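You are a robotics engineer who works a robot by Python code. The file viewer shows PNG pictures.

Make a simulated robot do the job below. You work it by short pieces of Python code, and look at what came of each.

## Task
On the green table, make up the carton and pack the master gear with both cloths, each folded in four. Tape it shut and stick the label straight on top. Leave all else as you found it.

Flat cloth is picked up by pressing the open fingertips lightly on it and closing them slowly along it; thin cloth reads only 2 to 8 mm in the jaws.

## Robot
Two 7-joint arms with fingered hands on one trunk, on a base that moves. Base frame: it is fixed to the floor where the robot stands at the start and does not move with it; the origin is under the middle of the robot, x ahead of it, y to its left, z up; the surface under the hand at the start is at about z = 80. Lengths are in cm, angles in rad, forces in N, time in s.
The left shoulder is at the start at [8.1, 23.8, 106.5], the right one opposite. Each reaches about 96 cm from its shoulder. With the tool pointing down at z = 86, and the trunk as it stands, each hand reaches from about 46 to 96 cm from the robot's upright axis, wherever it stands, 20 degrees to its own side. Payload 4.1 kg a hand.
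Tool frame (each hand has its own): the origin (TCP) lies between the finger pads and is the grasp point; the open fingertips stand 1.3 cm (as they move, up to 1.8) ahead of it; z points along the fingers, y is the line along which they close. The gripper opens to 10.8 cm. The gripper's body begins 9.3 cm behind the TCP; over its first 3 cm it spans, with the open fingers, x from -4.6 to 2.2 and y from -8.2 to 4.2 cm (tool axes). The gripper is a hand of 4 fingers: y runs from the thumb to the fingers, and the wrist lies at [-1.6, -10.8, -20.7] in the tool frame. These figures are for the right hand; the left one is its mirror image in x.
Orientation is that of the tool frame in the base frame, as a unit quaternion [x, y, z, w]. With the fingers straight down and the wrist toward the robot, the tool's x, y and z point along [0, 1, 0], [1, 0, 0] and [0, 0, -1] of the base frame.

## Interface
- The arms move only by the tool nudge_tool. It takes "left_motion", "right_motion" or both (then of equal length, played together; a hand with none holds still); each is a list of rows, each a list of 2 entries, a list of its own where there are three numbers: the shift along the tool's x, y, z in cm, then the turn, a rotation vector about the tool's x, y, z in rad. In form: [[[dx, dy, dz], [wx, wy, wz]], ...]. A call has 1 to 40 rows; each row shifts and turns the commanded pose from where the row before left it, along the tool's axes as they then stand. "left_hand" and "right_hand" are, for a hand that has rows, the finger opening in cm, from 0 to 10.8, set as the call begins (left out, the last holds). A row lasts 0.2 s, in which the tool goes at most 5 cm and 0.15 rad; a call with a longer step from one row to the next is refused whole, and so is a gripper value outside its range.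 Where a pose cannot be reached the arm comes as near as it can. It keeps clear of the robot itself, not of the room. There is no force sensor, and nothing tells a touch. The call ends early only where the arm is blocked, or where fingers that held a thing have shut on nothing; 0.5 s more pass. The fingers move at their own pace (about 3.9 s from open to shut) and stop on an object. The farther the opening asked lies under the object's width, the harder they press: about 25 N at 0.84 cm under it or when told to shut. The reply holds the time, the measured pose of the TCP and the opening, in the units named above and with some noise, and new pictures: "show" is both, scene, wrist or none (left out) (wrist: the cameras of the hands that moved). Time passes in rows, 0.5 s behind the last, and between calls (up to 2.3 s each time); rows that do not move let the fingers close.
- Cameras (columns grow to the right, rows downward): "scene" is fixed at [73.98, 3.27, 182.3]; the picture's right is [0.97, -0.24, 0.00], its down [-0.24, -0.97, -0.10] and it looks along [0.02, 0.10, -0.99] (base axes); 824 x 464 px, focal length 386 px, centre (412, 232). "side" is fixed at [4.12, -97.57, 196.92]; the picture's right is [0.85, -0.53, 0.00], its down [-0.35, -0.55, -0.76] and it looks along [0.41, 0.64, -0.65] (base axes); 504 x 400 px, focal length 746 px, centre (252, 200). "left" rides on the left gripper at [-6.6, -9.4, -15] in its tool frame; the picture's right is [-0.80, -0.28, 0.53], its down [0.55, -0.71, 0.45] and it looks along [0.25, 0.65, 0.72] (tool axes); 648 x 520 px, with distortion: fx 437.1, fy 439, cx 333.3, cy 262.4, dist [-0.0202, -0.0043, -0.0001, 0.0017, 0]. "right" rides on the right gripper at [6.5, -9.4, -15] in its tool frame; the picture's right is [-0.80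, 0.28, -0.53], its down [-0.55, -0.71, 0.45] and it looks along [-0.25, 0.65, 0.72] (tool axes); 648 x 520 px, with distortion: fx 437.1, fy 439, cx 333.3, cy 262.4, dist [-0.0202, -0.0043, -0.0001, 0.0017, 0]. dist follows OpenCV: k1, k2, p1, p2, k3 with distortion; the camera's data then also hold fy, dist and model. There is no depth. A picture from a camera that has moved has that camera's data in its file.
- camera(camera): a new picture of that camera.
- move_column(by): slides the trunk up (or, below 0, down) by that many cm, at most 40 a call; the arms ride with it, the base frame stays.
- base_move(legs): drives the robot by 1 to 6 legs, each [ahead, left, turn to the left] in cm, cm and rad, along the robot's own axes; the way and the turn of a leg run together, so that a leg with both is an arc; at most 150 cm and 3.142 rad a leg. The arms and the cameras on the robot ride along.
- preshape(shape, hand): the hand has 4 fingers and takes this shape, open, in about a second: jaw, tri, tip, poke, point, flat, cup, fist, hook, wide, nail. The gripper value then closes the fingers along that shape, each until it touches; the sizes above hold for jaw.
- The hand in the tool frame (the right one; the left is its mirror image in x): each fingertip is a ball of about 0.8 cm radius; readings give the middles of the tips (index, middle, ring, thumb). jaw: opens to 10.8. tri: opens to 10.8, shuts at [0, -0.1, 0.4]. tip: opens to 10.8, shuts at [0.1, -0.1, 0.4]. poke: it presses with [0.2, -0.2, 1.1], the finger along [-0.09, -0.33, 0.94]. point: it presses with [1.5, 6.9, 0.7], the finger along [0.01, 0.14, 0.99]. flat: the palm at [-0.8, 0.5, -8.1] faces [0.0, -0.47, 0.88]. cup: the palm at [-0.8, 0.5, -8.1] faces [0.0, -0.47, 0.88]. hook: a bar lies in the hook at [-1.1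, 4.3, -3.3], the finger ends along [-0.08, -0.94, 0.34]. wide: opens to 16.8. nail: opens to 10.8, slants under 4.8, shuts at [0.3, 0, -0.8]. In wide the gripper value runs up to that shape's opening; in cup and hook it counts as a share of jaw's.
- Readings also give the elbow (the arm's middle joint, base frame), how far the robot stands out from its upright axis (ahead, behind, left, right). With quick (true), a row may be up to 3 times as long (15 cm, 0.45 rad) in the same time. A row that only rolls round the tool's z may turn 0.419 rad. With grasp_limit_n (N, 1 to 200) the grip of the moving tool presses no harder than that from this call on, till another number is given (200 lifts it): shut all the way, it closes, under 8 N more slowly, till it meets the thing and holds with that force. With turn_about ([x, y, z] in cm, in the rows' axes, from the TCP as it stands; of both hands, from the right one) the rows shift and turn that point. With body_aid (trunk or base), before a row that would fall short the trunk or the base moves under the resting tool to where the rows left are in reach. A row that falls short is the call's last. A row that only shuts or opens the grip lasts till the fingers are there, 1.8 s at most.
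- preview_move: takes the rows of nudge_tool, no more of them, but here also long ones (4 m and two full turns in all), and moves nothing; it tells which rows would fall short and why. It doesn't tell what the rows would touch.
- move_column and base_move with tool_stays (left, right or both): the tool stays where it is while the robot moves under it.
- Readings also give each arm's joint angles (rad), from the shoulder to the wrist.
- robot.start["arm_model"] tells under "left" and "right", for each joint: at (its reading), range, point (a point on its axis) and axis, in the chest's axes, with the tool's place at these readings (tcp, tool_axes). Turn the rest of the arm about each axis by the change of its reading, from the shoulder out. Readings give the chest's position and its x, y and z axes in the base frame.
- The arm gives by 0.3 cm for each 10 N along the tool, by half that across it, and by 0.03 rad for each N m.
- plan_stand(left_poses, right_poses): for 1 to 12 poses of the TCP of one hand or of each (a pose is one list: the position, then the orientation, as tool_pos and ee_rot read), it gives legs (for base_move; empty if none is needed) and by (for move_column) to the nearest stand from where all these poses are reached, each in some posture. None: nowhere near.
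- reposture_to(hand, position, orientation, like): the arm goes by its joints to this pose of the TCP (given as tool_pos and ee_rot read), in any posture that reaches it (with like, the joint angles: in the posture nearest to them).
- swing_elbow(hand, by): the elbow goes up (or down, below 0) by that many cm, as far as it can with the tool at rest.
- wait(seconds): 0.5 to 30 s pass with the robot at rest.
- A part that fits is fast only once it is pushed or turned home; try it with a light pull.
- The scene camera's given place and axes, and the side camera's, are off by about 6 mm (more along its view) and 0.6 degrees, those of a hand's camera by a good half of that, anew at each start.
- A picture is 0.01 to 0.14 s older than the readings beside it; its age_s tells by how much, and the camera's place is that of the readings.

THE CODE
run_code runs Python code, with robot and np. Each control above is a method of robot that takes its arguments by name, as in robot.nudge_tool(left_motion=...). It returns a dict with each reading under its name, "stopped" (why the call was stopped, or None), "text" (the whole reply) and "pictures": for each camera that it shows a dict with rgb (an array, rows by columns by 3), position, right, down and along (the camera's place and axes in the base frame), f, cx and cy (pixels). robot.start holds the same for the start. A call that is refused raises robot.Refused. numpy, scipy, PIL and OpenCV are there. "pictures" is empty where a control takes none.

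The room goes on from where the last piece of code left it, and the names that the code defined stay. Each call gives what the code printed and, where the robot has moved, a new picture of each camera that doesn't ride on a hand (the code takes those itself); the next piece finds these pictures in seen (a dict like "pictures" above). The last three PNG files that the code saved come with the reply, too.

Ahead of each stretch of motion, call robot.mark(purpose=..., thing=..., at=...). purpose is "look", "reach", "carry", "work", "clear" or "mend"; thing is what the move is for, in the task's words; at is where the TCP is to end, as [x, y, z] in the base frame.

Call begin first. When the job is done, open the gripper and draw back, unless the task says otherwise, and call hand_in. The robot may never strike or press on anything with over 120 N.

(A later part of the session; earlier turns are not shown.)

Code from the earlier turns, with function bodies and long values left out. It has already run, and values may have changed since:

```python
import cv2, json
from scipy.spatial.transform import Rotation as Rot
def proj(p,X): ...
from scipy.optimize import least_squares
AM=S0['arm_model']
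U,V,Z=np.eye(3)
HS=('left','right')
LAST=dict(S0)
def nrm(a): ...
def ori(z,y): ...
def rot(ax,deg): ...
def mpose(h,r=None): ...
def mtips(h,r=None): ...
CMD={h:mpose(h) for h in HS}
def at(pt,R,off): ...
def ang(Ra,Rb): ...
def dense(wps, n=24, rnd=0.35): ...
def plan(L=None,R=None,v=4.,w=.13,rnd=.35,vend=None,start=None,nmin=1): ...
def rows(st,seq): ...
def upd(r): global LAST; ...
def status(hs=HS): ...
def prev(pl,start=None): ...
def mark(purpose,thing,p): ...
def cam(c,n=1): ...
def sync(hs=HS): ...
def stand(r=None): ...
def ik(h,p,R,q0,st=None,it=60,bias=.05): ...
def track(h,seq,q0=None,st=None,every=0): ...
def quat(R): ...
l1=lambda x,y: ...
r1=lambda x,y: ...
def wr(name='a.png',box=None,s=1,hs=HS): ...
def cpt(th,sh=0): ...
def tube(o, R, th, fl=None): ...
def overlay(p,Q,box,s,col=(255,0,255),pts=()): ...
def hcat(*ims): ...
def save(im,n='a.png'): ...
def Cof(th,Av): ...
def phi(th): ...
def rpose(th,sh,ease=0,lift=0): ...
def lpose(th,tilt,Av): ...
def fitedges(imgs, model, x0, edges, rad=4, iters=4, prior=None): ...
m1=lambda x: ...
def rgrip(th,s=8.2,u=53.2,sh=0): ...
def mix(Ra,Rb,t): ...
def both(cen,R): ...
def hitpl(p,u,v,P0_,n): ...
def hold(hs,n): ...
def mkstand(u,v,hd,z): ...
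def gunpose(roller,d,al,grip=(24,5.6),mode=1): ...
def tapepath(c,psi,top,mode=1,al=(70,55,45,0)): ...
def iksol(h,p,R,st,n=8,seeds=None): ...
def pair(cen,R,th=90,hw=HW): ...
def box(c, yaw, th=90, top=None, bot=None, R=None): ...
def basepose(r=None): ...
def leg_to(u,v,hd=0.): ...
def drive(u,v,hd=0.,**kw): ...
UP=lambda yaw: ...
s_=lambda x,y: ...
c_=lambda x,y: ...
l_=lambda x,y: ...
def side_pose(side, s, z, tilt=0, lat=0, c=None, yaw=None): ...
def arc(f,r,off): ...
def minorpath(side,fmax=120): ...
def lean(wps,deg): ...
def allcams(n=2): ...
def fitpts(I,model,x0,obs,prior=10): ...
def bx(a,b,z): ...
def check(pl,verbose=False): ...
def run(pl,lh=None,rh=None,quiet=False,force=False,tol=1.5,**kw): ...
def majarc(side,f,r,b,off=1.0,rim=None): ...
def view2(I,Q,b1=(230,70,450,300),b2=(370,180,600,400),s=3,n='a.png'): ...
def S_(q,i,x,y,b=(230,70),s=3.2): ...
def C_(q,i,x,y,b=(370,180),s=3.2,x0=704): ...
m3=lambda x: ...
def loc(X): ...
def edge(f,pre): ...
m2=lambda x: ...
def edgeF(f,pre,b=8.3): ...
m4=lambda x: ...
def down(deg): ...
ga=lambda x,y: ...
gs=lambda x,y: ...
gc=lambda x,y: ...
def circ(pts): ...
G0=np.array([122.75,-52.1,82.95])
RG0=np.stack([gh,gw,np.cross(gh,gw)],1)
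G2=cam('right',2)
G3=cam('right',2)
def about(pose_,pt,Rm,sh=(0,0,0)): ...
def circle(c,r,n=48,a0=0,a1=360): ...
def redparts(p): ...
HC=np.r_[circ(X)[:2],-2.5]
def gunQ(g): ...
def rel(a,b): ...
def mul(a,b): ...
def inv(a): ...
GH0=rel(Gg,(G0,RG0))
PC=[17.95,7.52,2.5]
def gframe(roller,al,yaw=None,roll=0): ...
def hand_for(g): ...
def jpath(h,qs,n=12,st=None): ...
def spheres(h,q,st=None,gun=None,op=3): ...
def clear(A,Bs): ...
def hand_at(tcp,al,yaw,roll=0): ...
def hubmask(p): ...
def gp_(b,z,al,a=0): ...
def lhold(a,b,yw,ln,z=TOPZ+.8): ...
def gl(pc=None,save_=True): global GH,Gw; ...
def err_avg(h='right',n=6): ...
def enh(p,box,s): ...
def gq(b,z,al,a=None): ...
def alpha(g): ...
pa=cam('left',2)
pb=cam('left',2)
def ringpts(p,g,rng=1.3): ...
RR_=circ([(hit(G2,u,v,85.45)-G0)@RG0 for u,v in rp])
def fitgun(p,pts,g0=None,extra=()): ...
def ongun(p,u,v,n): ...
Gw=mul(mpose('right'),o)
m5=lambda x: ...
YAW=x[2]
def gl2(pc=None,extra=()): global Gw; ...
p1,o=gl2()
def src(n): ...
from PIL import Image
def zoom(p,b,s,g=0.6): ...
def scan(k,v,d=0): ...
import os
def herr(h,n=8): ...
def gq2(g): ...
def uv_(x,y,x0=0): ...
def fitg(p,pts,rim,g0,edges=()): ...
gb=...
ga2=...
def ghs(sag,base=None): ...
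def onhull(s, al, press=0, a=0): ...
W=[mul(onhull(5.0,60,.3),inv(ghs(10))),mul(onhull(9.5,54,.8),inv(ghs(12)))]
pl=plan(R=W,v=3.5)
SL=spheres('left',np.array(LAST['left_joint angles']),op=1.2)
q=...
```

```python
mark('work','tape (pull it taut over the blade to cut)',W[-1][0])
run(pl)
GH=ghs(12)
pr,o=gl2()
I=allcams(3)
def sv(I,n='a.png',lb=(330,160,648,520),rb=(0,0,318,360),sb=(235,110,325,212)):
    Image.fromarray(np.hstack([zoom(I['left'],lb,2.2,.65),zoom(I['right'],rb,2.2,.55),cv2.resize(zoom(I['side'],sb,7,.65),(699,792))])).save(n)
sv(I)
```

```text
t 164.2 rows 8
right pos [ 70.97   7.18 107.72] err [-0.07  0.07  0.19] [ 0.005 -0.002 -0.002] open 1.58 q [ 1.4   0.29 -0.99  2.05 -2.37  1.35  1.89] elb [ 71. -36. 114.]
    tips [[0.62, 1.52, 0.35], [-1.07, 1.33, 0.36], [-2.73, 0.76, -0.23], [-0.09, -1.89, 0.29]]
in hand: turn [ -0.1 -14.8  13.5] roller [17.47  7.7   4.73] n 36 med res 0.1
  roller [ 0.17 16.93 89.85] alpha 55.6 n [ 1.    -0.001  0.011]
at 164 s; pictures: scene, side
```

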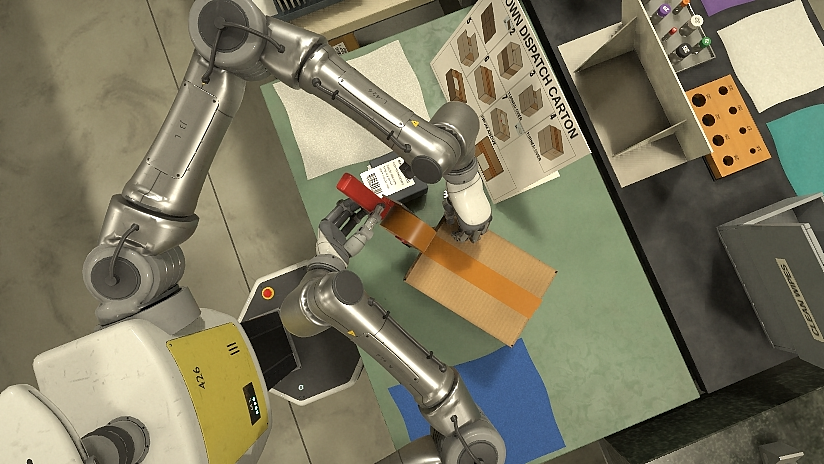

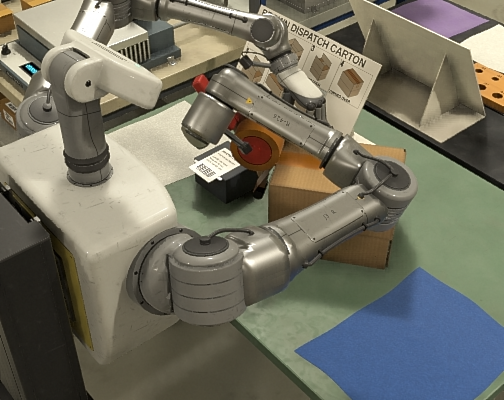

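View a.png

```text
The path a.png is not an absolute path, it should start with `/`. Maybe you meant /a.png?
```

```python
print(os.getcwd())
sv(I,'b.png')
```

```text
/workdir/runs/start0
at 164 s; pictures: none, as the robot has not moved
```

```python
def sv(I,n='a.png',lb=(330,160,648,520),rb=(0,0,318,360),sb=(235,110,325,212)):
    Image.fromarray(np.hstack([zoom(I['left'],lb,2,.65),zoom(I['right'],rb,2,.55),cv2.resize(zoom(I['side'],sb,7,.65),(636,720))])).save(n)
sv(I,'b.png')
```

```text
at 164 s; pictures: b.png
```

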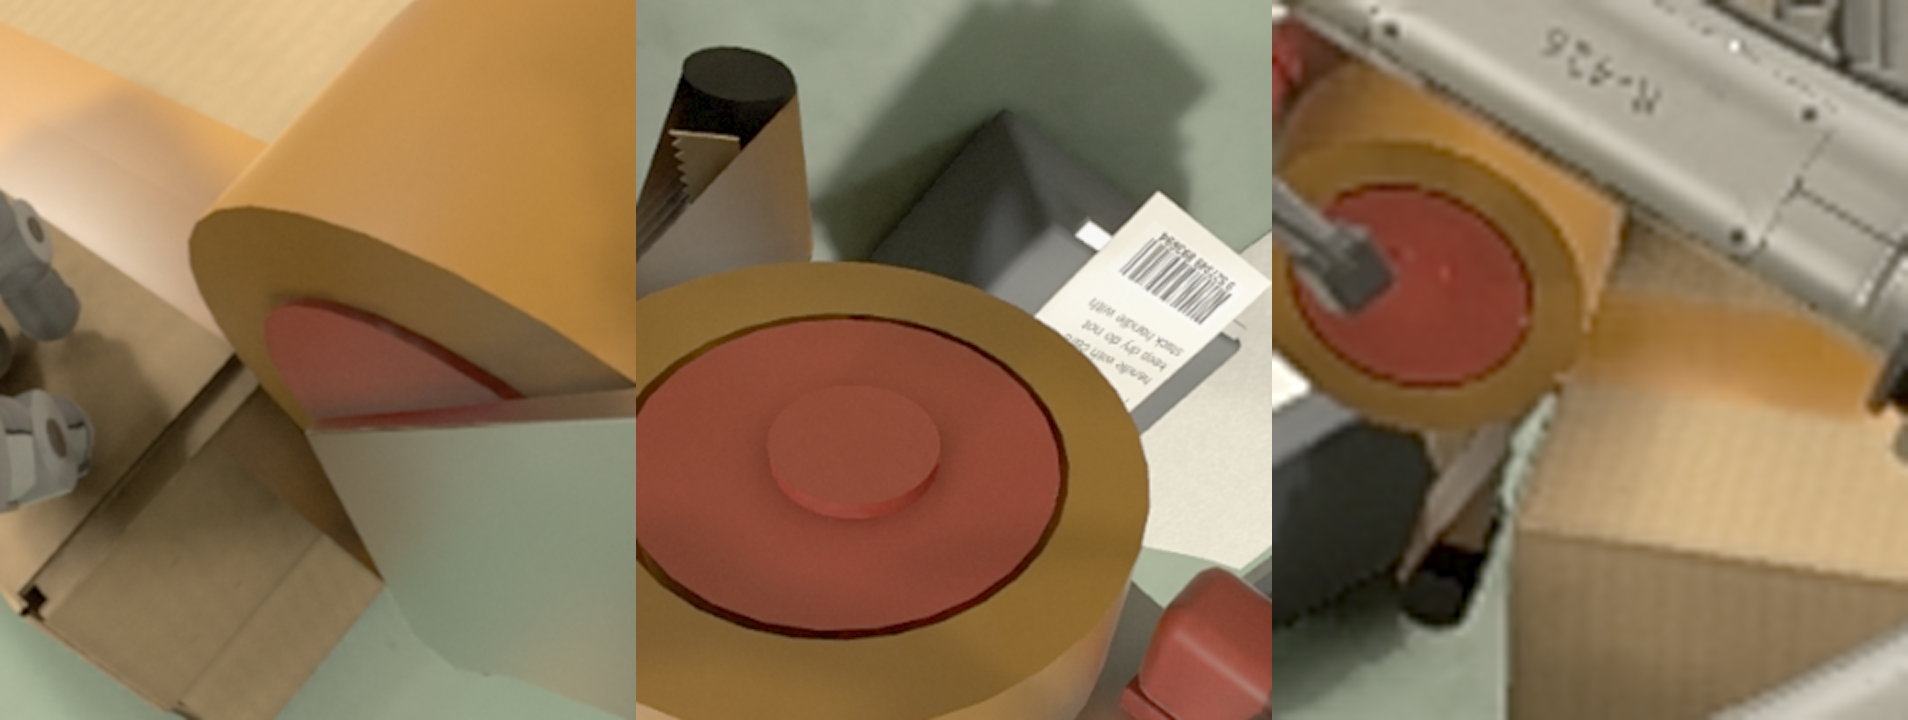

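```python
from scipy.ndimage import map_coordinates, gaussian_filter1d
print(RR_,HC,G0,RG0.round(2))
def unwrap(p,g,r0,r1,n):
    th=np.radians(np.arange(0,360,.5)); rr=np.linspace(r0,r1,81)
    X=g[0]+np.stack([10.45+rr[:,None]*np.cos(th),6.05+rr[:,None]*np.sin(th),n+0*rr[:,None]*th],-1).reshape(-1,3)@g[1].T
    uv=proj(p,X); im=np.stack([map_coordinates(p['rgb'][...,c].astype(float),[uv[:,1],uv[:,0]],order=1) for c in range(3)],-1).reshape(81,-1,3)
    return im
pr=cam('right',8)
rowsI=[]
for p_,g in((G2,(G0,RG0)),(G3,(G0,RG0)),(pr,Gw)):
    rowsI.append(cv2.resize(unwrap(p_,g,5.0,5.8,-2.5),(1440,200))); rowsI.append(cv2.resize(unwrap(p_,g,3.4,4.2,-2.55),(1440,200)))
Image.fromarray((255*(np.vstack(rowsI)/255)**.6).astype('uint8')).save('a.png')
```

```text
[10.45  6.03  3.69] [10.45  6.04 -2.5 ] [122.75 -52.1   82.95] [[-0.98 -0.19 -0.  ]
 [-0.19  0.98  0.  ]
 [ 0.    0.   -1.  ]]
at 164 s; pictures: a.png
```

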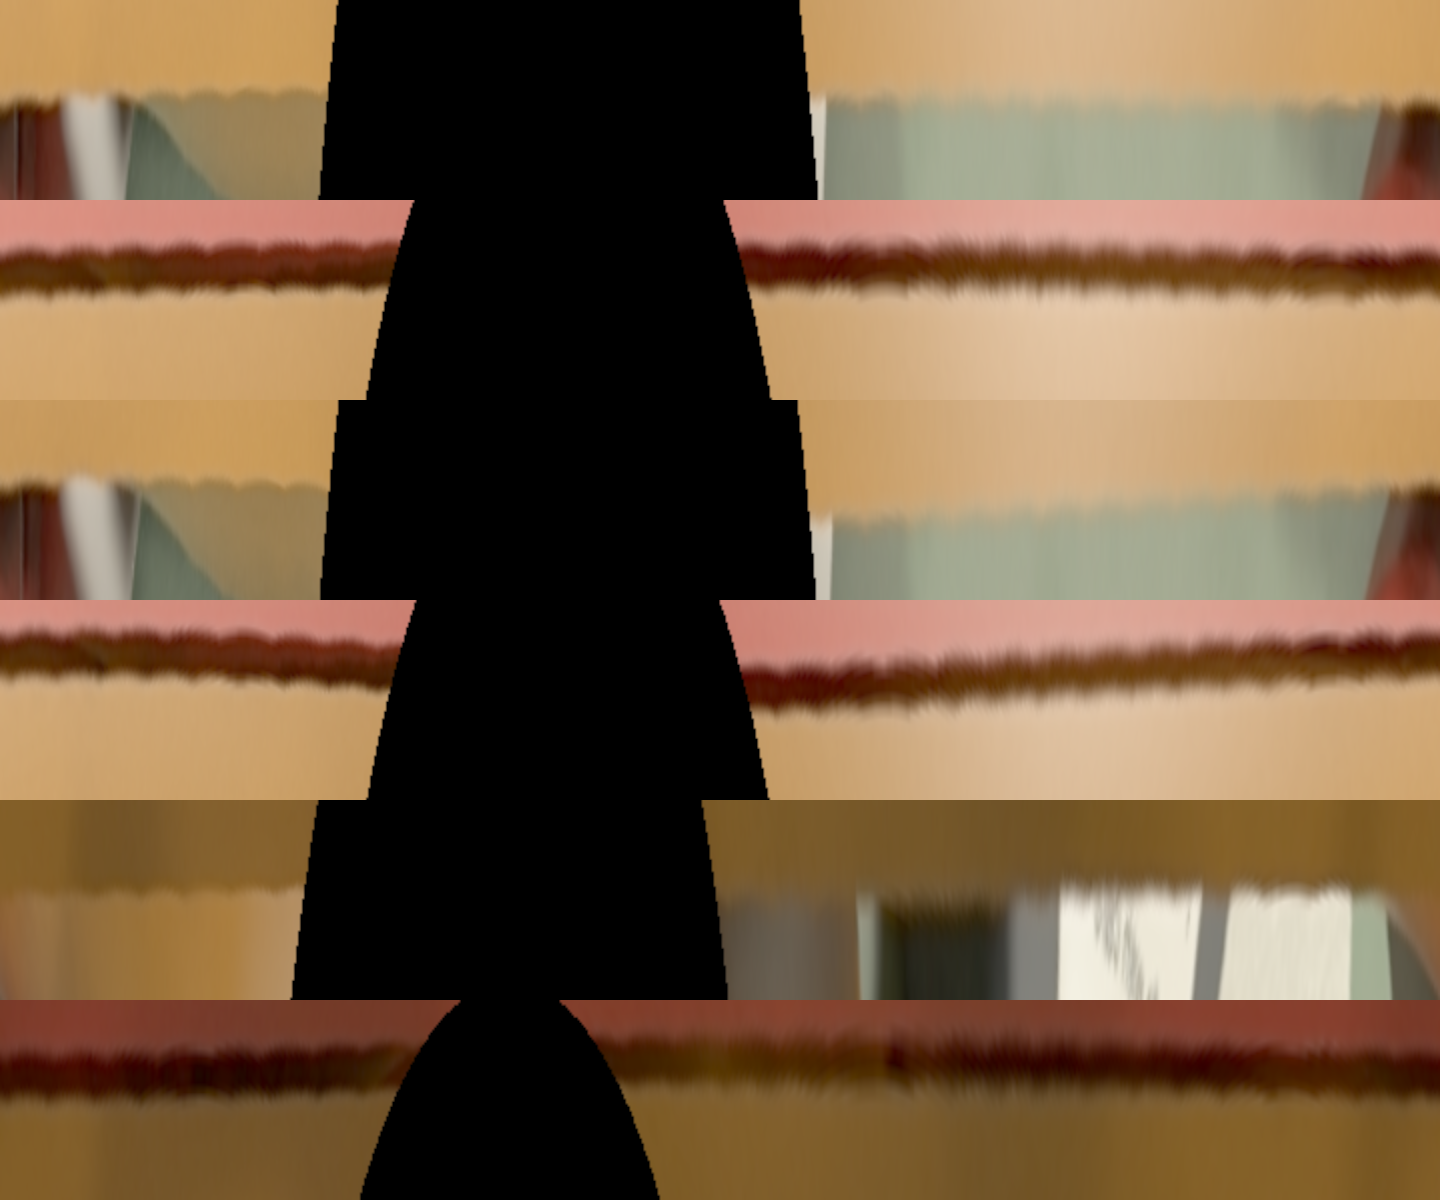

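```python
print(np.round(AM['right']['range'],2).tolist()); print(np.round(AM['left']['range'],2).tolist())
print(stand()[0], LAST['left_joint angles'], LAST['right_joint angles'])
# roll grip: hand pose in the gun frame
def rollgrip(phi,nn=-.3):
    y=np.array([np.cos(np.radians(phi)),np.sin(np.radians(phi)),0]); R=ori(Z,y)
    return at([10.45,6.05,nn],R,[-.85,0,.2])
gH=gframe(bx(0,19,101.5),92)
st0=stand()
for du in(0,-6,-12):
    st=(st0[0]+[du,0,0],st0[1])
    for phi_ in(90,120):
        for g,nm in((gH,'HO'),(gframe(bx(0,14.75,94),50),'Lwall'),(gframe(bx(0,-14.75,94),80),'Rwall'),(gframe(bx(0,0,100.7),60),'mid')):
            s=iksol('right',*mul(g,rollgrip(phi_)),st,n=6)
            print(du,phi_,nm,[(round(m,2),q.round(2).tolist()) for m,q in s[:2]])
```

```text
[[-1.15, 2.97], [-0.4, 2.57], [-2.57, 2.57], [0.03, 2.51], [-2.86, 2.86], [-2.01, 2.01], [-3.0, 3.0]]
[[-1.15, 2.97], [-0.4, 2.57], [-2.57, 2.57], [0.03, 2.51], [-2.86, 2.86], [-2.01, 2.01], [-3.0, 3.0]]
[ 24.31197359 -14.14702938 118.13      ] [1.566, 1.107, -1.47, 1.787, 2.292, -0.845, -0.567] [1.403, 0.29, -0.986, 2.053, -2.372, 1.347, 1.894]
0 90 HO [(np.float64(0.31), [0.6, -0.09, -1.01, 2.01, -0.94, -1.58, 2.48]), (np.float64(0.19), [0.71, 0.03, -0.82, 2.32, 2.4, 1.74, -0.9])]
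0 90 Lwall [(np.float64(0.47), [0.51, 0.07, -1.16, 1.81, -1.38, -1.23, 2.35]), (np.float64(0.3), [0.9, 0.23, -1.32, 2.2, 2.07, 1.7, -1.0])]
0 90 Rwall [(np.float64(0.38), [1.56, 0.91, -2.18, 1.9, -0.42, -1.48, -2.39]), (np.float64(0.25), [0.35, -0.15, -0.09, 1.88, -0.43, -0.57, 1.68])]
0 90 mid [(np.float64(0.37), [0.35, -0.03, -0.61, 2.0, -1.04, -0.78, 2.01]), (np.float64(0.2), [1.2, 0.68, -1.24, 2.31, 2.59, 1.74, -0.57])]
0 120 HO [(np.float64(0.16), [1.89, 0.41, -1.83, 2.35, 0.53, -1.85, -1.86]), (np.float64(0.14), [0.67, -0.14, -0.6, 2.32, 2.61, 1.86, -0.7])]
0 120 Lwall [(np.float64(0.35), [0.52, -0.05, -1.17, 1.87, -1.14, -1.49, 2.55]), (np.float64(0.29), [0.7, 0.07, -1.09, 2.23, 2.19, 1.71, -0.84])]
0 120 Rwall [(np.float64(0.49), [1.52, 1.02, -1.99, 2.02, -0.17, -1.23, -2.21]), (np.float64(0.37), [0.45, -0.03, -0.17, 1.97, -0.29, -1.07, 2.12])]
0 120 mid [(np.float64(0.39), [0.5, -0.01, -0.7, 2.09, -0.78, -1.3, 2.28]), (np.float64(0.19), [0.39, -0.21, -0.58, 2.08, -0.83, -1.13, 2.07])]
-6 90 HO [(np.float64(0.32), [0.82, 0.11, -0.76, 2.18, 2.54, 1.67, -0.77]), (np.float64(0.31), [0.63, -0.09, -0.89, 1.89, -0.87, -1.44, 2.5])]
-6 90 Lwall [(np.float64(0.42), [0.49, 0.02, -0.99, 1.69, -1.42, -1.03, 2.41]), (np.float64(0.33), [1.01, 0.28, -1.31, 2.07, 2.2, 1.67, -0.85])]
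-6 90 Rwall [(np.float64(0.4), [1.57, 0.85, -2.16, 1.7, -0.39, -1.33, -2.34]), (np.float64(0.29), [1.18, 0.9, -1.59, 1.67, -0.55, -1.17, -2.71])]
-6 90 mid [(np.float64(0.27), [0.41, -0.13, -0.44, 1.83, -1.02, -0.61, 1.98]), (np.float64(0.2), [1.27, 0.69, -1.28, 2.14, 2.66, 1.62, -0.44])]
-6 120 HO [(np.float64(0.31), [1.88, 0.47, -1.87, 2.2, 0.47, -1.67, -1.94]), (np.float64(0.3), [1.82, 0.47, -1.82, 2.2, 0.44, -1.71, -2.0])]
-6 120 Lwall [(np.float64(0.33), [0.53, -0.07, -1.02, 1.76, -1.11, -1.32, 2.57]), (np.float64(0.33), [0.83, 0.14, -1.04, 2.1, 2.35, 1.68, -0.7])]
-6 120 Rwall [(np.float64(0.57), [1.55, 0.95, -1.99, 1.81, -0.14, -1.07, -2.18]), (np.float64(0.37), [0.56, -0.03, -0.1, 1.76, -0.26, -0.97, 2.12])]
-6 120 mid [(np.float64(0.35), [0.56, -0.05, -0.57, 1.93, -0.73, -1.16, 2.27]), (np.float64(0.32), [1.84, 0.64, -2.12, 2.11, 0.07, -1.69, -2.32])]
-12 90 HO [(np.float64(0.29), [0.67, -0.12, -0.76, 1.74, -0.84, -1.29, 2.51]), (np.float64(0.28), [1.92, 0.37, -2.08, 1.98, 0.29, -1.73, -2.23])]
-12 90 Lwall [(np.float64(0.4), [1.11, 0.31, -1.3, 1.92, 2.3, 1.61, -0.7]), (np.float64(0.35), [0.5, -0.05, -0.8, 1.54, -1.49, -0.84, 2.49])]
-12 90 Rwall [(np.float64(0.41), [1.56, 0.78, -2.15, 1.47, -0.37, -1.17, -2.28]), (np.float64(0.37), [1.22, 0.82, -1.6, 1.43, -0.55, -1.03, -2.64])]
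-12 90 mid [(np.float64(0.18), [1.3, 0.67, -1.28, 1.94, 2.68, 1.47, -0.36]), (np.float64(0.18), [0.51, -0.22, -0.26, 1.64, -1.05, -0.45, 1.97])]
-12 120 HO [(np.float64(0.47), [1.82, 0.5, -1.85, 2.04, 0.42, -1.53, -2.05]), (np.float64(0.47), [1.87, 0.49, -1.9, 2.04, 0.44, -1.5, -2.01])]
-12 120 Lwall [(np.float64(0.39), [0.95, 0.19, -1.03, 1.95, 2.47, 1.61, -0.56]), (np.float64(0.3), [0.56, -0.1, -0.88, 1.62, -1.1, -1.17, 2.6])]
-12 120 Rwall [(np.float64(0.55), [1.57, 0.87, -2.02, 1.58, -0.11, -0.92, -2.13]), (np.float64(0.37), [0.69, -0.03, -0.03, 1.53, -0.25, -0.85, 2.12])]
-12 120 mid [(np.float64(0.44), [1.83, 0.63, -2.12, 1.92, 0.06, -1.51, -2.33]), (np.float64(0.31), [0.63, -0.09, -0.44, 1.74, -0.71, -1.02, 2.27])]
at 164 s; pictures: none, as the robot has not moved
```

```python
def ikq(h,pose_,q0=None,st=None,via=()):
    seq=plan(**{'L' if h=='left' else 'R':list(via)+[pose_]},v=3,w=.12)[h]
    return track(h,seq,q0=q0,st=st)
res=[]
for al in(75,85,95):
    gH=gframe(bx(0,20,99.5) if al<80 else bx(0,20,101),al)
    hR1=mul(gH,inv(ghs(6))); qR1,e1,m1_,_=ikq('right',hR1)
    hR2=mul(gH,rollgrip(270)); qR2,e2,m2_,_=track('right',plan(R=[hR2],start={'right':hR1})['right'],q0=qR1)
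    S1=spheres('right',qR1,op=2.2); S2=spheres('right',qR2,op=14)
    print(al,'R',qR1.round(2),e1,m1_,qR2.round(2),e2,m2_)
    for yn,y in(('+w',V),('-w',-V),('+n',Z),('-n',-Z)):
        for t in(-90,-60,-30,0,30,60,90):
            R=rot(y,t)@ori(-U,y)
            p_=np.array([26.8,3.65,0])
            hL=mul(gH,at(p_,R,[.3 if abs(t)<50 else 0,0,.3]))
            s=iksol('left',*hL,stand(),n=3)
            if not s: continue
            qL,e,m,_=ikq('left',hL,via=[(CMD['left'][0]+[0,6,15],CMD['left'][1])])
            if e>.01: continue
            SL=spheres('left',qL,op=2.2); c=min(clear(SL,S1)[0],clear(SL,S2)[0])
            print('  ',yn,t,'z',(rot(Z,-YAW)@hL[1][:,2]).round(1),'m',m,'clear',c,'turn',round(np.degrees(ang(hL[1],CMD['left'][1]))),qL.round(2))
```

```text
75 R [ 1.38  0.44 -0.73  2.02 -2.11  1.11  2.  ] 0.0 0.47 [ 0.94  0.55 -0.75  2.08 -2.17  0.66  1.6 ] 0.0 0.42
   +w -90 z [-1. -0. -0.] m 0.21 clear 2.1 turn 78 [ 0.71  0.74  0.16  1.78  2.55 -1.43  0.71]
   +w -60 z [-0.9 -0.1 -0.5] m 0.23 clear 2.8 turn 51 [ 0.88  1.17 -0.14  1.82  2.58 -1.32  0.33]
   +w -30 z [-0.5 -0.2 -0.8] m 0.38 clear 2.9 turn 30 [ 1.19  1.52 -0.51  2.02  2.48 -1.09  0.12]
   +w 0 z [ 0.  -0.3 -1. ] m 0.18 clear 2.8 turn 30 [ 1.5   1.68 -0.78  2.33  2.04 -0.93  0.27]
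   -w -90 z [ 1.  0. -0.] m 0.02 clear -11.5 turn 155 [ 2.65  0.48 -2.16  2.38  2.   -1.85 -1.55]
   -w -60 z [ 0.9 -0.1 -0.5] m 0.03 clear -5.7 turn 154 [ 2.58  0.83 -1.9   2.35  2.06 -1.86 -2.  ]
   -w -30 z [ 0.5 -0.2 -0.8] m 0.02 clear 1.5 turn 154 [ 2.42  1.06 -1.66  2.17  2.22 -1.92 -2.44]
   +n 0 z [ 0.  -0.3 -1. ] m 0.05 clear 2.4 turn 114 [ 2.08  1.41 -1.26  2.46  1.68 -1.69  2.19]
   +n 30 z [-0.   0.3 -1. ] m 0.18 clear 2.3 turn 117 [ 2.42  1.12 -1.71  2.21  1.89 -1.82  1.92]
   +n 60 z [ 0.   0.7 -0.7] m 0.1 clear 2.0 turn 125 [ 2.56  0.78 -2.03  2.02  2.02 -1.91  1.6 ]
   +n 90 z [ 0.   1.  -0.3] m 0.04 clear -0.1 turn 136 [ 2.58  0.44 -2.29  1.93  2.06 -1.96  1.28]
   -n 0 z [ 0.  -0.3 -1. ] m 0.21 clear 2.3 turn 69 [ 1.47  1.19 -0.56  1.79  2.58 -1.8  -1.2 ]
   -n 30 z [-0.  -0.7 -0.7] m 0.4 clear 2.0 turn 83 [ 1.02  1.19 -0.04  2.01  2.46 -1.55 -1.41]
   -n 60 z [-0.  -1.  -0.3] m 0.33 clear 1.8 turn 102 [ 0.67  0.93  0.37  2.18  2.33 -1.38 -1.63]
   -n 90 z [-0.  -1.   0.3] m 0.22 clear 0.7 turn 125 [ 0.51  0.55  0.55  2.26  2.27 -1.31 -1.96]
85 R [ 1.28  0.51 -0.65  2.   -2.    0.99  1.97] 0.0 0.47 [ 0.85  0.56 -0.7   2.04 -2.03  0.55  1.54] 0.0 0.45
   +w -90 z [-1.  0. -0.] m 0.26 clear 2.1 turn 80 [ 0.84  0.78  0.02  1.72  2.49 -1.4   0.83]
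   +w -60 z [-0.9 -0.  -0.5] m 0.32 clear 2.8 turn 52 [ 1.12  1.13 -0.35  1.73  2.51 -1.37  0.47]
   +w -30 z [-0.5 -0.1 -0.9] m 0.5 clear 2.9 turn 30 [ 1.45  1.34 -0.69  1.9   2.35 -1.26  0.31]
   +w 0 z [ 0.  -0.1 -1. ] m 0.35 clear 2.8 turn 28 [ 1.7   1.42 -0.9   2.17  1.98 -1.19  0.37]
   +w 30 z [ 0.5 -0.1 -0.9] m 0.06 clear 2.6 turn 49 [ 1.84  1.41 -1.03  2.45  1.48 -1.28  0.53]
   +n 0 z [ 0.  -0.1 -1. ] m 0.21 clear 2.4 turn 115 [ 2.27  1.19 -1.49  2.24  1.76 -1.72  2.1 ]
   +n 30 z [ 0.   0.4 -0.9] m 0.16 clear 2.3 turn 119 [ 2.49  0.88 -1.84  1.98  1.96 -1.85  1.77]
   +n 60 z [ 0.   0.8 -0.6] m 0.06 clear 2.0 turn 128 [ 2.56  0.55 -2.13  1.79  2.05 -1.95  1.4 ]
   -n 0 z [ 0.  -0.1 -1. ] m 0.1 clear 2.3 turn 67 [ 1.66  1.03 -0.75  1.58  2.57 -1.91 -1.12]
   -n 30 z [-0.  -0.6 -0.8] m 0.38 clear 2.0 turn 77 [ 1.3   1.12 -0.31  1.86  2.43 -1.62 -1.31]
   -n 60 z [-0.  -0.9 -0.4] m 0.43 clear 1.8 turn 95 [ 0.9   1.    0.12  2.08  2.28 -1.39 -1.52]
   -n 90 z [-0.  -1.   0.1] m 0.28 clear 0.7 turn 117 [ 0.64  0.69  0.36  2.22  2.18 -1.24 -1.84]
95 R [ 1.14  0.55 -0.59  1.98 -1.91  0.87  1.9 ] 0.0 0.46 [ 0.75  0.56 -0.7   1.99 -1.86  0.4   1.41] 0.0 0.49
   +w -90 z [-1.  0. -0.] m 0.33 clear 2.1 turn 83 [ 0.95  0.79 -0.12  1.65  2.43 -1.41  0.92]
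   +w -60 z [-0.9  0.  -0.5] m 0.39 clear 2.8 turn 55 [ 1.28  1.04 -0.52  1.62  2.45 -1.43  0.57]
   +w -30 z [-0.5  0.1 -0.9] m 0.57 clear 2.9 turn 32 [ 1.61  1.17 -0.84  1.76  2.28 -1.38  0.4 ]
   +w 0 z [-0.   0.1 -1. ] m 0.51 clear 2.8 turn 28 [ 1.82  1.21 -1.03  2.    1.97 -1.34  0.39]
   +w 30 z [ 0.5  0.1 -0.9] m 0.23 clear 2.6 turn 48 [ 1.96  1.2  -1.17  2.28  1.54 -1.39  0.48]
   +n -30 z [-0.  -0.4 -0.9] m 0.14 clear 1.8 turn 115 [ 2.03  1.23 -1.28  2.35  1.5  -1.6   2.35]
   +n 0 z [-0.   0.1 -1. ] m 0.27 clear 2.4 turn 116 [ 2.35  0.98 -1.64  2.04  1.81 -1.73  2.  ]
   +n 30 z [ 0.   0.6 -0.8] m 0.13 clear 2.3 turn 122 [ 2.48  0.65 -1.94  1.76  2.   -1.87  1.62]
   +n 60 z [ 0.   0.9 -0.4] m 0.02 clear 2.0 turn 132 [ 2.52  0.33 -2.22  1.58  2.07 -1.99  1.22]
   -n 0 z [-0.   0.1 -1. ] m 0.02 clear 2.3 turn 66 [ 1.8   0.87 -0.95  1.37  2.58 -1.99 -1.12]
   -n 30 z [-0.  -0.4 -0.9] m 0.31 clear 2.0 turn 73 [ 1.48  1.01 -0.53  1.7   2.4  -1.69 -1.25]
   -n 60 z [-0.  -0.8 -0.6] m 0.54 clear 1.8 turn 89 [ 1.1   0.99 -0.13  1.98  2.25 -1.41 -1.45]
   -n 90 z [-0.  -1.  -0.1] m 0.35 clear 0.7 turn 110 [ 0.76  0.79  0.16  2.16  2.12 -1.2  -1.75]
at 164 s; pictures: none, as the robot has not moved
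```

```python
GH=ghs(4.5,o)
gH=gframe(bx(0,19.5,101),95)
Rw=[mul(gframe(bx(0,18.6,94.5),68),inv(ghs(8,o))),mul(gH,inv(GH))]
LP=at([26.9,3.65,0],ori(-U,V),[.05,0,.3])   # left pinch in the gun frame
hL=mul(gH,LP); hL0=(hL[0]+Z*5.5,hL[1])
A_=rot(Z,YAW)@U; B_=rot(Z,YAW)@V
c0=CMD['left']
Lw=[(c0[0]+Z*3+A_*1.5,c0[1]),(c0[0]+Z*18+A_*6+B_*2,mix(c0[1],hL[1],.3)),(hL0[0]+A_*6.5+Z*.5,mix(c0[1],hL[1],.8)),hL0]
pR=plan(R=Rw,v=3.5)['right']; pLf=plan(L=Lw,v=4.5)['left']; print(len(pR),len(pLf))
d=2; N=max(len(pR),len(pLf)+d)
pl={'right':pR+[pR[-1]]*(N-len(pR)),'left':[c0]*d+pLf+[pLf[-1]]*(N-d-len(pLf))}
def sim(pl,gun=None,ops=(3,3),show=True,st=None):
    q={h:np.array(LAST[h+'_joint angles']) for h in HS}; out=[]
    for i in range(len(next(iter(pl.values())))):
        for h in pl: q[h],e,el=ik(h,*pl[h][i],q[h],st)
        out.append(clear(spheres('left',q['left'],st,op=ops[0]),spheres('right',q['right'],st,gun=gun,op=ops[1])))
    if show: print(out)
    return min(out)
check(pl,True); sim(pl,GH,(5,2.2))
```

```text
9 11
{'right': ([1.12, 0.55, -0.57, 1.98, -1.9, 0.86, 1.9], 0.0, 0.47, (4, 2)), 'left': ([1.93, 1.17, -1.03, 1.85, 2.04, -1.43, 0.35], 0.0, 0.55, (6, 10))}
[(3.5, 'thumb', 'roll'), (3.2, 'hand', 'roll'), (4.2, 'hand', 'roll'), (4.1, 'fing', 'roll'), (4.5, 'fing', 'roll'), (6.0, 'fing', 'roll'), (7.9, 'fing', 'roll'), (6.8, 'hand', 'handle'), (5.1, 'fing', 'handle'), (3.9, 'fing', 'handle'), (2.9, 'fing', 'handle'), (1.8, 'fing', 'handle'), (1.8, 'fing', 'handle')]
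at 164 s; pictures: none, as the robot has not moved
```

```python
mark('mend','tape gun (regrip it more firmly)',hL0[0])
run(pl,lh=5.5)
pr,o=gl2()
I=allcams(2)
Q=gq2(Gw)
save(hcat(overlay(I['left'],Q,np.array([0,0,648,520]),1.4),overlay(I['right'],Q,np.array([0,0,648,520]),1.4)))
```

```text
t 168.1 rows 13
right pos [ 77.16  -1.25 120.29] err [-0.2   0.06  0.26] [ 0.003 -0.009  0.002] open 1.52 q [ 1.1   0.51 -0.52  2.   -1.93  0.92  1.9 ] elb [ 68. -48. 107.]
    tips [[0.87, 1.41, 0.37], [-0.88, 1.31, 0.36], [-2.67, 1.0, -0.09], [-0.09, -1.89, 0.29]]
left pos [ 77.73  -2.22 133.23] err [-0.17 -0.02 -0.05] [-0.003  0.     0.001] open 5.62 q [ 2.25  1.23 -1.46  1.86  2.21 -1.22  0.24] elb [ 52.  31. 146.]
    tips [[-0.97, 3.4, 0.43], [0.97, 3.6, 0.43], [2.79, 3.66, 0.01], [0.33, -3.52, 0.33]]
in hand: turn [ -0.6 -13.    6.5] roller [18.53  5.44  4.16] n 32 med res 0.12
  roller [ -0.52  20.18 101.32] alpha 96.7 n [ 1.    -0.011 -0.021]
at 168 s; pictures: scene, side, a.png
```

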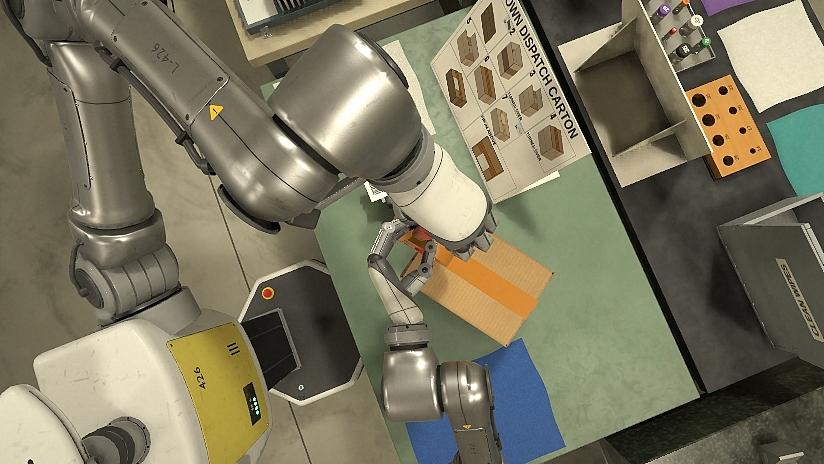

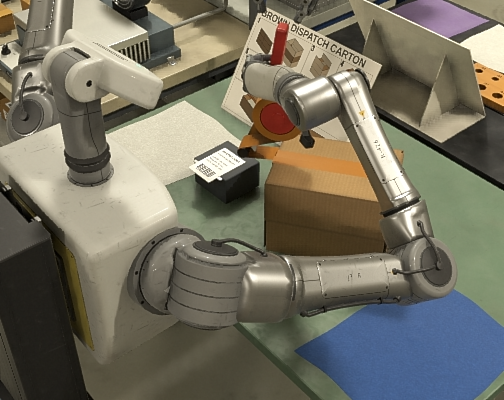

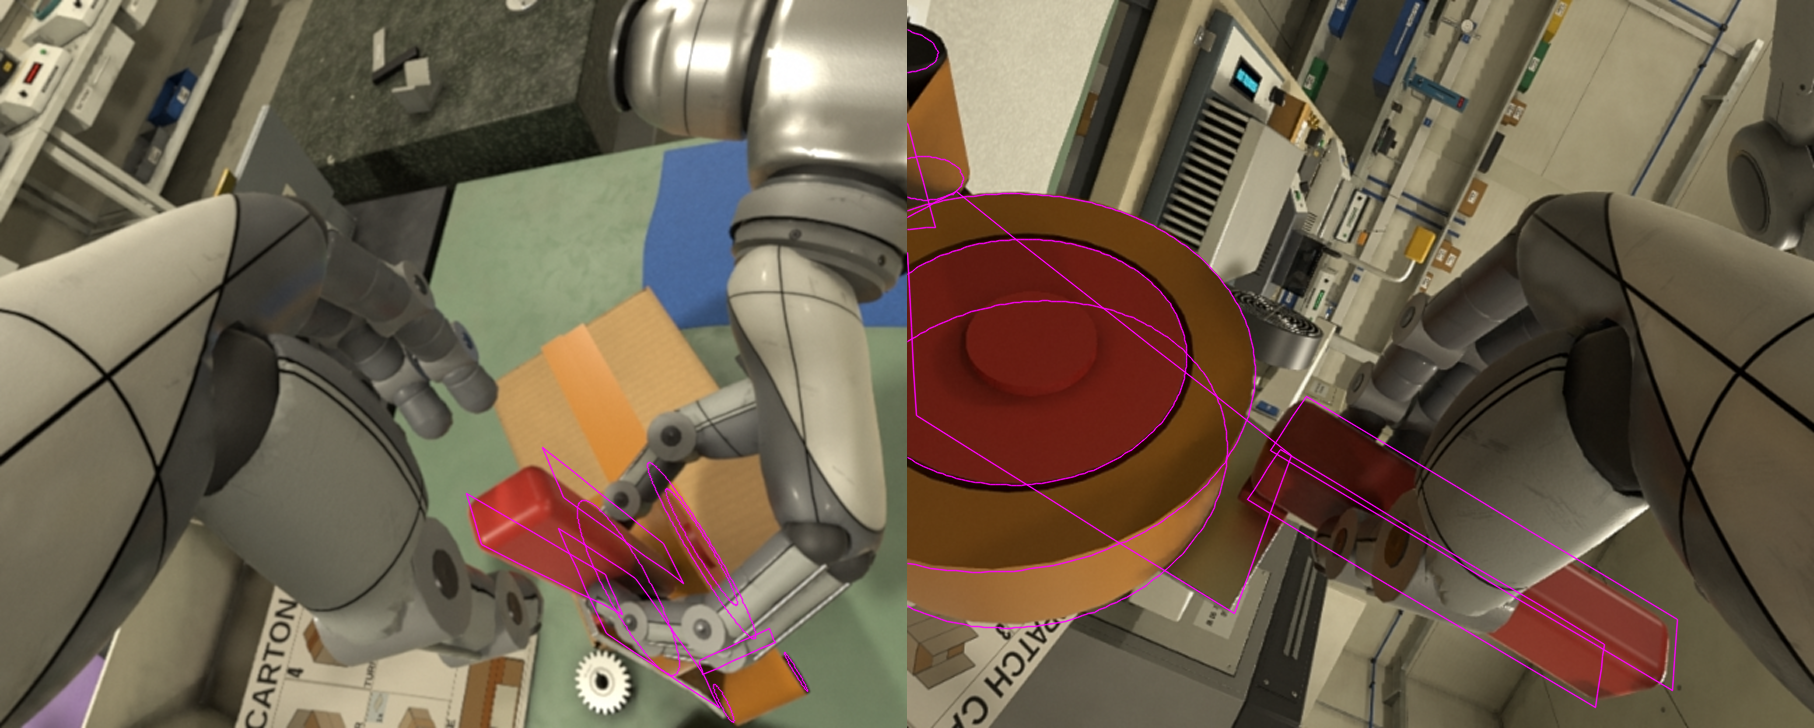

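```python
hL=mul(Gw,at([26.7,3.65,0.1],ori(-U,V),[.05,0,.3]))
print(hL[0]-CMD['left'][0],np.degrees(ang(hL[1],CMD['left'][1])))
mark('mend','tape gun (left hand holds it for the regrip)',hL[0])
run(plan(L=[hL],v=2.5),lh=3.6,quiet=True)
run(hold(['left'],1),lh=0,grasp_limit_n=200)
status()
pr,o=gl2()
I=allcams(1); Q=gq2(Gw)
save(hcat(overlay(I['left'],{},np.array([0,0,648,520]),1.4),overlay(I['right'],Q,np.array([0,0,648,520]),1.4)))
```

```text
[ 0.08973351 -0.02465971 -5.57531116] 2.1551707970007774
t 171.1 rows 1
left pos [ 77.85  -2.28 127.71] err [-0.15 -0.05  0.01] [-0.003 -0.004  0.005] open 1.51 q [ 2.19  1.24 -1.51  1.96  2.16 -1.13  0.26] elb [ 53.  32. 144.]
    tips [[-0.94, 1.47, 0.4], [1.01, 1.54, 0.46], [2.82, 0.97, 0.16], [0.08, -1.71, 0.34]]
left pos [ 77.85  -2.28 127.71] err [-0.15 -0.05  0.01] [-0.003 -0.004  0.005] open 1.51 q [ 2.19  1.24 -1.51  1.96  2.16 -1.13  0.26] elb [ 53.  32. 144.]
    tips [[-0.94, 1.47, 0.4], [1.01, 1.54, 0.46], [2.82, 0.97, 0.16], [0.08, -1.71, 0.34]]
right pos [ 77.16  -1.25 120.29] err [-0.2   0.06  0.26] [ 0.003 -0.009  0.002] open 1.52 q [ 1.1   0.51 -0.52  2.   -1.93  0.92  1.9 ] elb [ 68. -48. 107.]
    tips [[0.87, 1.41, 0.37], [-0.88, 1.31, 0.36], [-2.65, 1.12, -0.21], [-0.09, -1.89, 0.29]]
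in hand: turn [ -0.3 -13.2   6.3] roller [18.53  5.39  4.22] n 32 med res 0.19
  roller [ -0.46  20.13 101.3 ] alpha 96.5 n [ 1.    -0.016 -0.017]
at 171 s; pictures: scene, side, a.png
```

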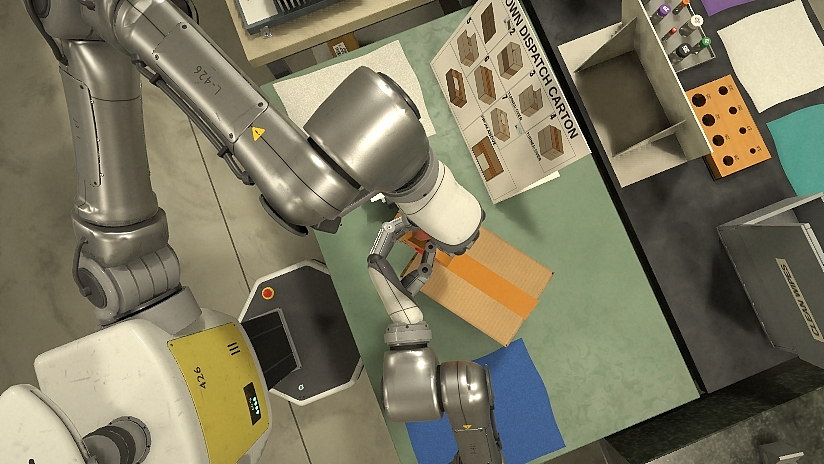

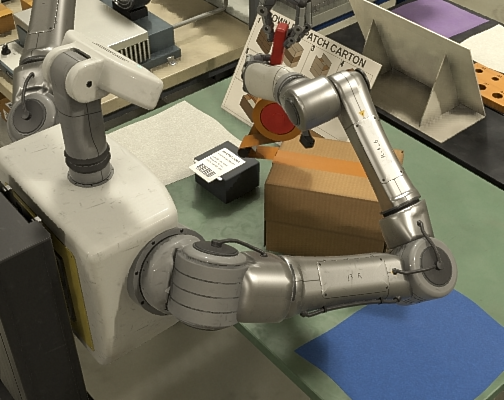

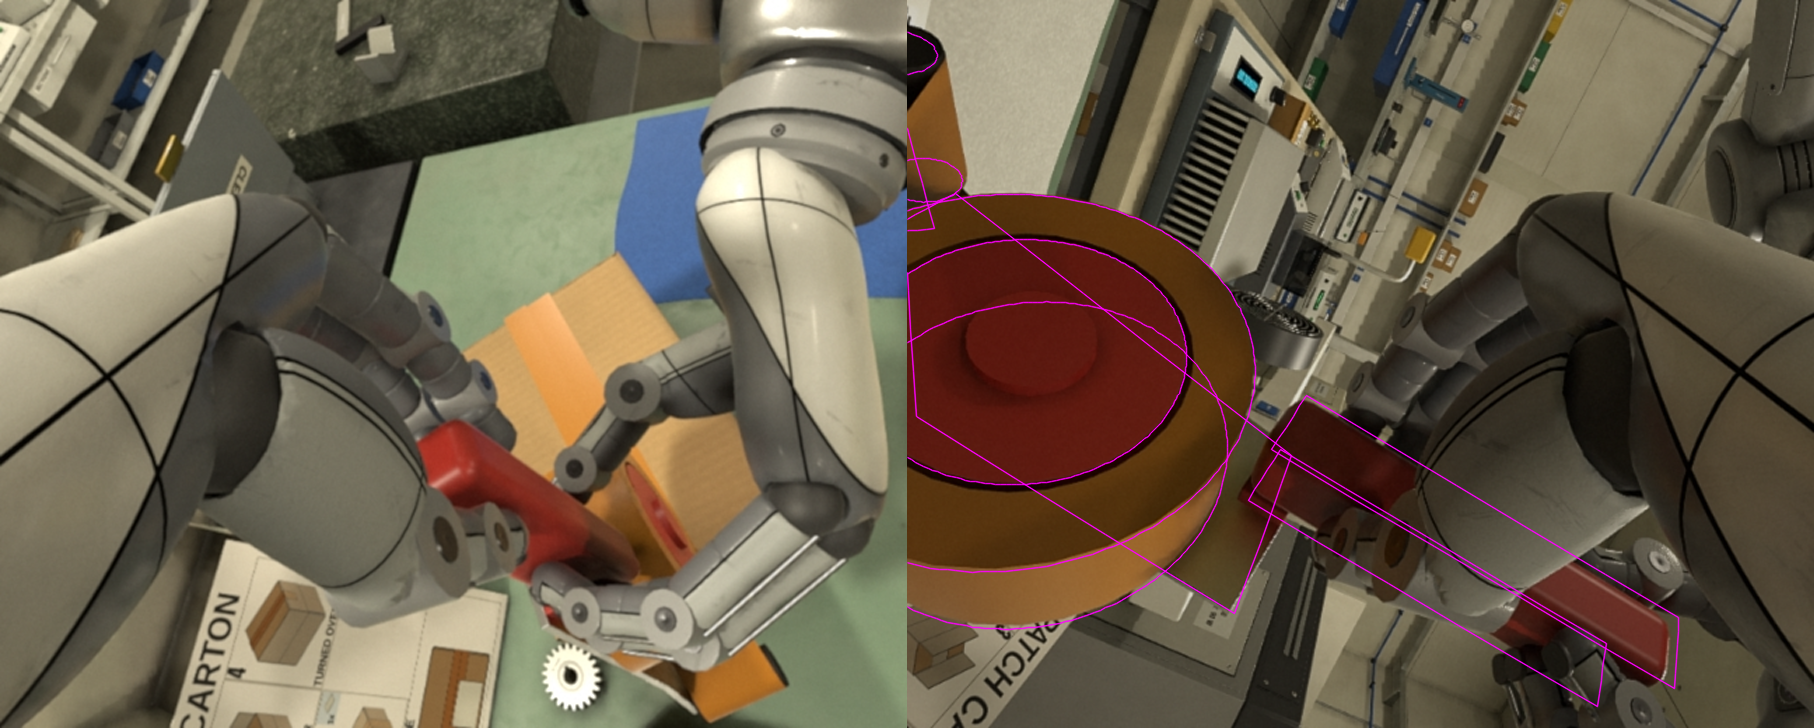

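```python
GW0=Gw
RGp=rollgrip(270,-.6); hR2=mul(Gw,RGp)
mark('mend','tape gun (regrip on its roll)',hR2[0])
r=robot.preshape(shape='wide',hand='right'); upd(r); status()
GH=rel(mpose('right'),GW0)
pr,o=gl2()
I=allcams(1); Q=gq2(Gw)
save(hcat(overlay(I['left'],Q,np.array([0,0,648,520]),1.4),overlay(I['right'],Q,np.array([0,0,648,520]),1.4)))
```

```text
left pos [ 77.82  -2.26 127.57] err [-0.18 -0.04 -0.13] [-0.001 -0.003  0.003] open 1.43 q [ 2.19  1.24 -1.51  1.96  2.16 -1.13  0.26] elb [ 53.  32. 144.]
    tips [[-0.98, 1.5, 0.46], [0.99, 1.65, 0.48], [2.81, 0.9, 0.01], [0.08, -1.71, 0.34]]
right pos [ 77.18  -1.23 120.32] err [-0.19  0.08  0.29] [ 0.003 -0.011  0.004] open 15.36 q [ 1.1   0.51 -0.52  2.   -1.93  0.92  1.9 ] elb [ 68. -48. 107.]
    tips [[0.85, 8.78, -1.66], [-0.99, 8.84, -1.48], [-2.85, 8.85, -2.01], [-0.96, -8.37, -0.95]]
in hand: turn [  0.4 -12.3   8.5] roller [18.54  6.04  3.98] n 32 med res 0.09
  roller [ -0.67  20.76 101.37] alpha 98.5 n [ 0.999 -0.03  -0.032]
at 172 s; pictures: scene, side, a.png
```

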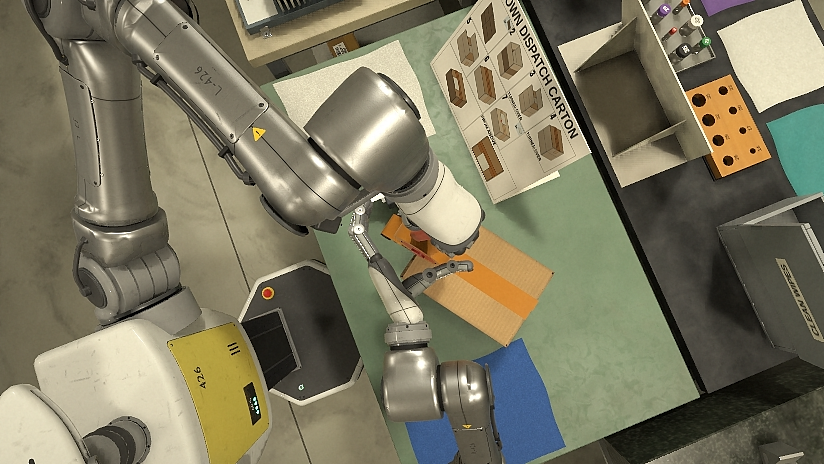

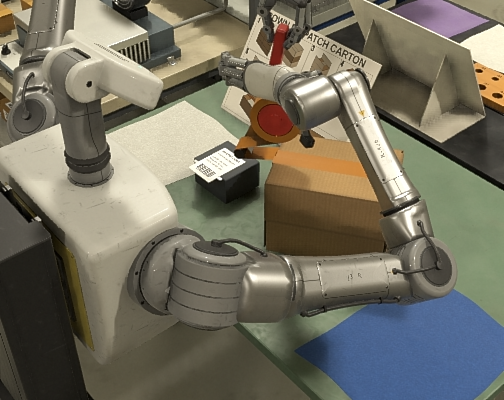

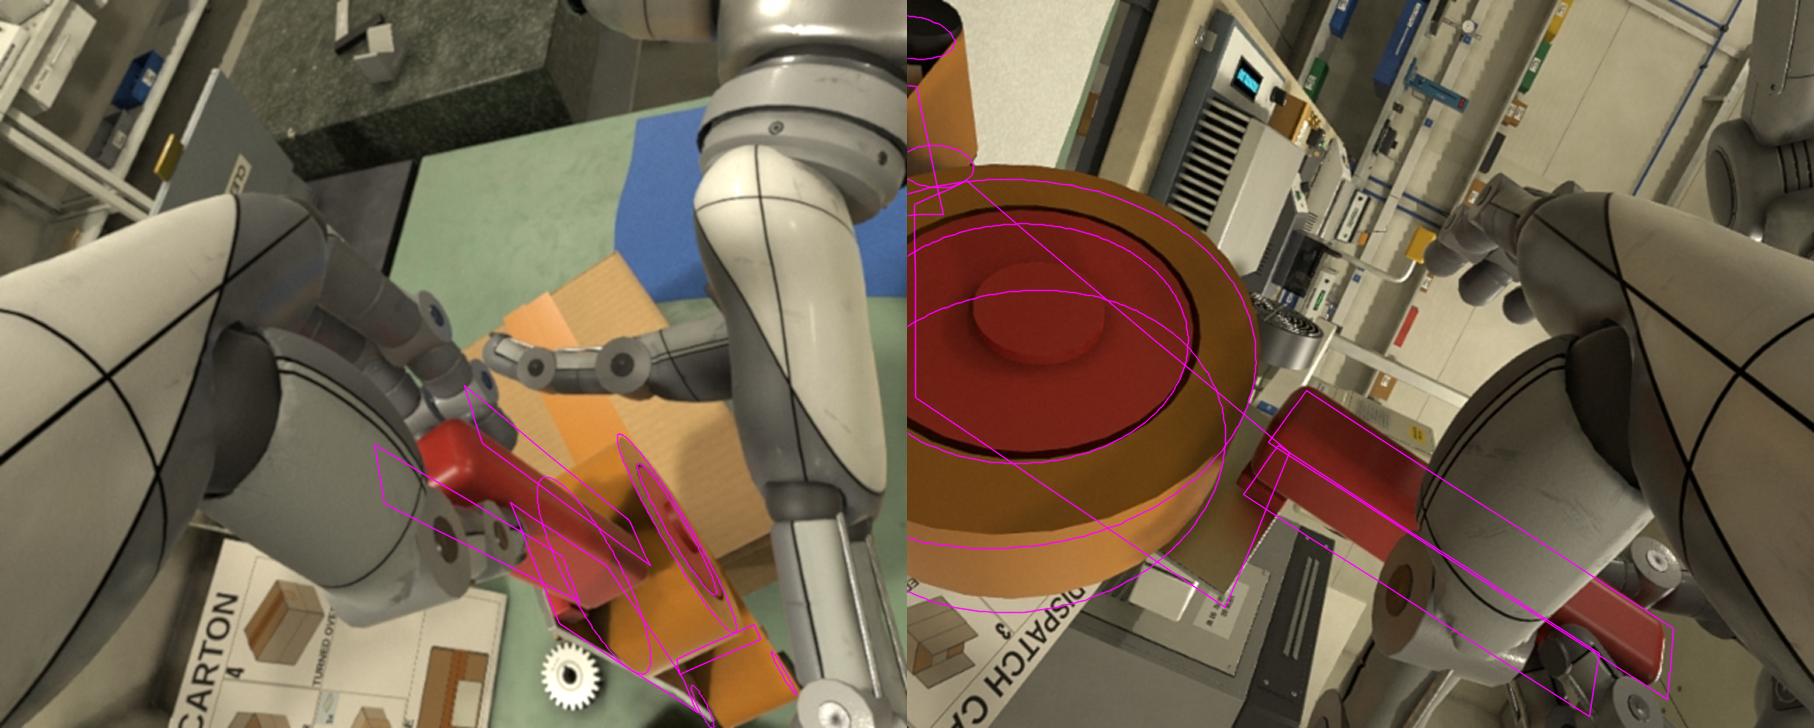

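```python
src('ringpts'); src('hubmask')
def fitg2(p,g0,piv,pts=(),sig=(.4,.08),rngs=(1.3,.7,.5),extra=()):
    x=np.zeros(6)
    def G(x): return about(g0,piv,Rot.from_rotvec(x[3:]).as_matrix(),x[:3])
    for rng in rngs:
        hb=ringpts(p,G(x),rng)
        def res(x):
            g=G(x); r=[]
            for u,v in hb:
                q=(hitpl(p,u,v,g[0]+g[1]@HC,g[1][:,2])-g[0])@g[1]; r.append((np.linalg.norm(q[:2]-RR_[:2])-RR_[2])/.05)
            for X,u,v in pts: r+=list((proj(p,g[0]+g[1]@np.array(X))-[u,v])/2)
            for pp,X,u,v in extra: r+=list((proj(pp,g[0]+g[1]@np.array(X))-[u,v])/2)
            return np.r_[r,x[:3]/sig[0],x[3:]/sig[1]]
        o_=least_squares(res,x,loss='soft_l1'); x=o_.x
    g=G(x); print('n',len(hb),'med',np.median(np.abs(o_.fun)).round(2),'shift',x[:3].round(2),'turn',np.degrees(x[3:]).round(1),'roller',loc(g[0]),'alpha',alpha(g),'n',(rot(Z,-YAW)@g[1][:,2]).round(3)); return g
pr=cam('right',3)
g1=about(GW0,mpose('left')[0],rot(A_,2.5))
Gw=fitg2(pr,g1,mpose('left')[0],[(PC,(1228-907)/1.4,592/1.4)])
Q=gq2(Gw)
save(hcat(overlay(I['left'],Q,np.array([200,200,648,520]),2),overlay(pr,Q,np.array([0,0,400,460]),1.4)))
```

```text
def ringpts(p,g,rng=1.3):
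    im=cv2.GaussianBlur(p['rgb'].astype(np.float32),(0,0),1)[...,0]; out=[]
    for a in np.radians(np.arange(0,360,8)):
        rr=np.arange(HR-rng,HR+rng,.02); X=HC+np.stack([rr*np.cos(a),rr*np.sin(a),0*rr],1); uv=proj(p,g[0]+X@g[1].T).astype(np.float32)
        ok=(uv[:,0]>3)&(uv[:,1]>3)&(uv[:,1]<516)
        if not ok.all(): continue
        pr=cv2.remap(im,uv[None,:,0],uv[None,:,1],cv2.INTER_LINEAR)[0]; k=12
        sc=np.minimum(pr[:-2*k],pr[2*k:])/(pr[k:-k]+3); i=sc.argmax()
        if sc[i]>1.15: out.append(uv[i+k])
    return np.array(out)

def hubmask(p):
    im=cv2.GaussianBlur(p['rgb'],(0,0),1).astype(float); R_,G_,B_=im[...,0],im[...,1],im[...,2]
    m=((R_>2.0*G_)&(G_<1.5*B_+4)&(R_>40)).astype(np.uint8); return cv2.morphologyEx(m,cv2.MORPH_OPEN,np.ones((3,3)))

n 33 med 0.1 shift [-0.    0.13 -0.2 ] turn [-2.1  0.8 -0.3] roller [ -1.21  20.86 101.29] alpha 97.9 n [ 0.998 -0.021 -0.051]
at 172 s; pictures: a.png
```

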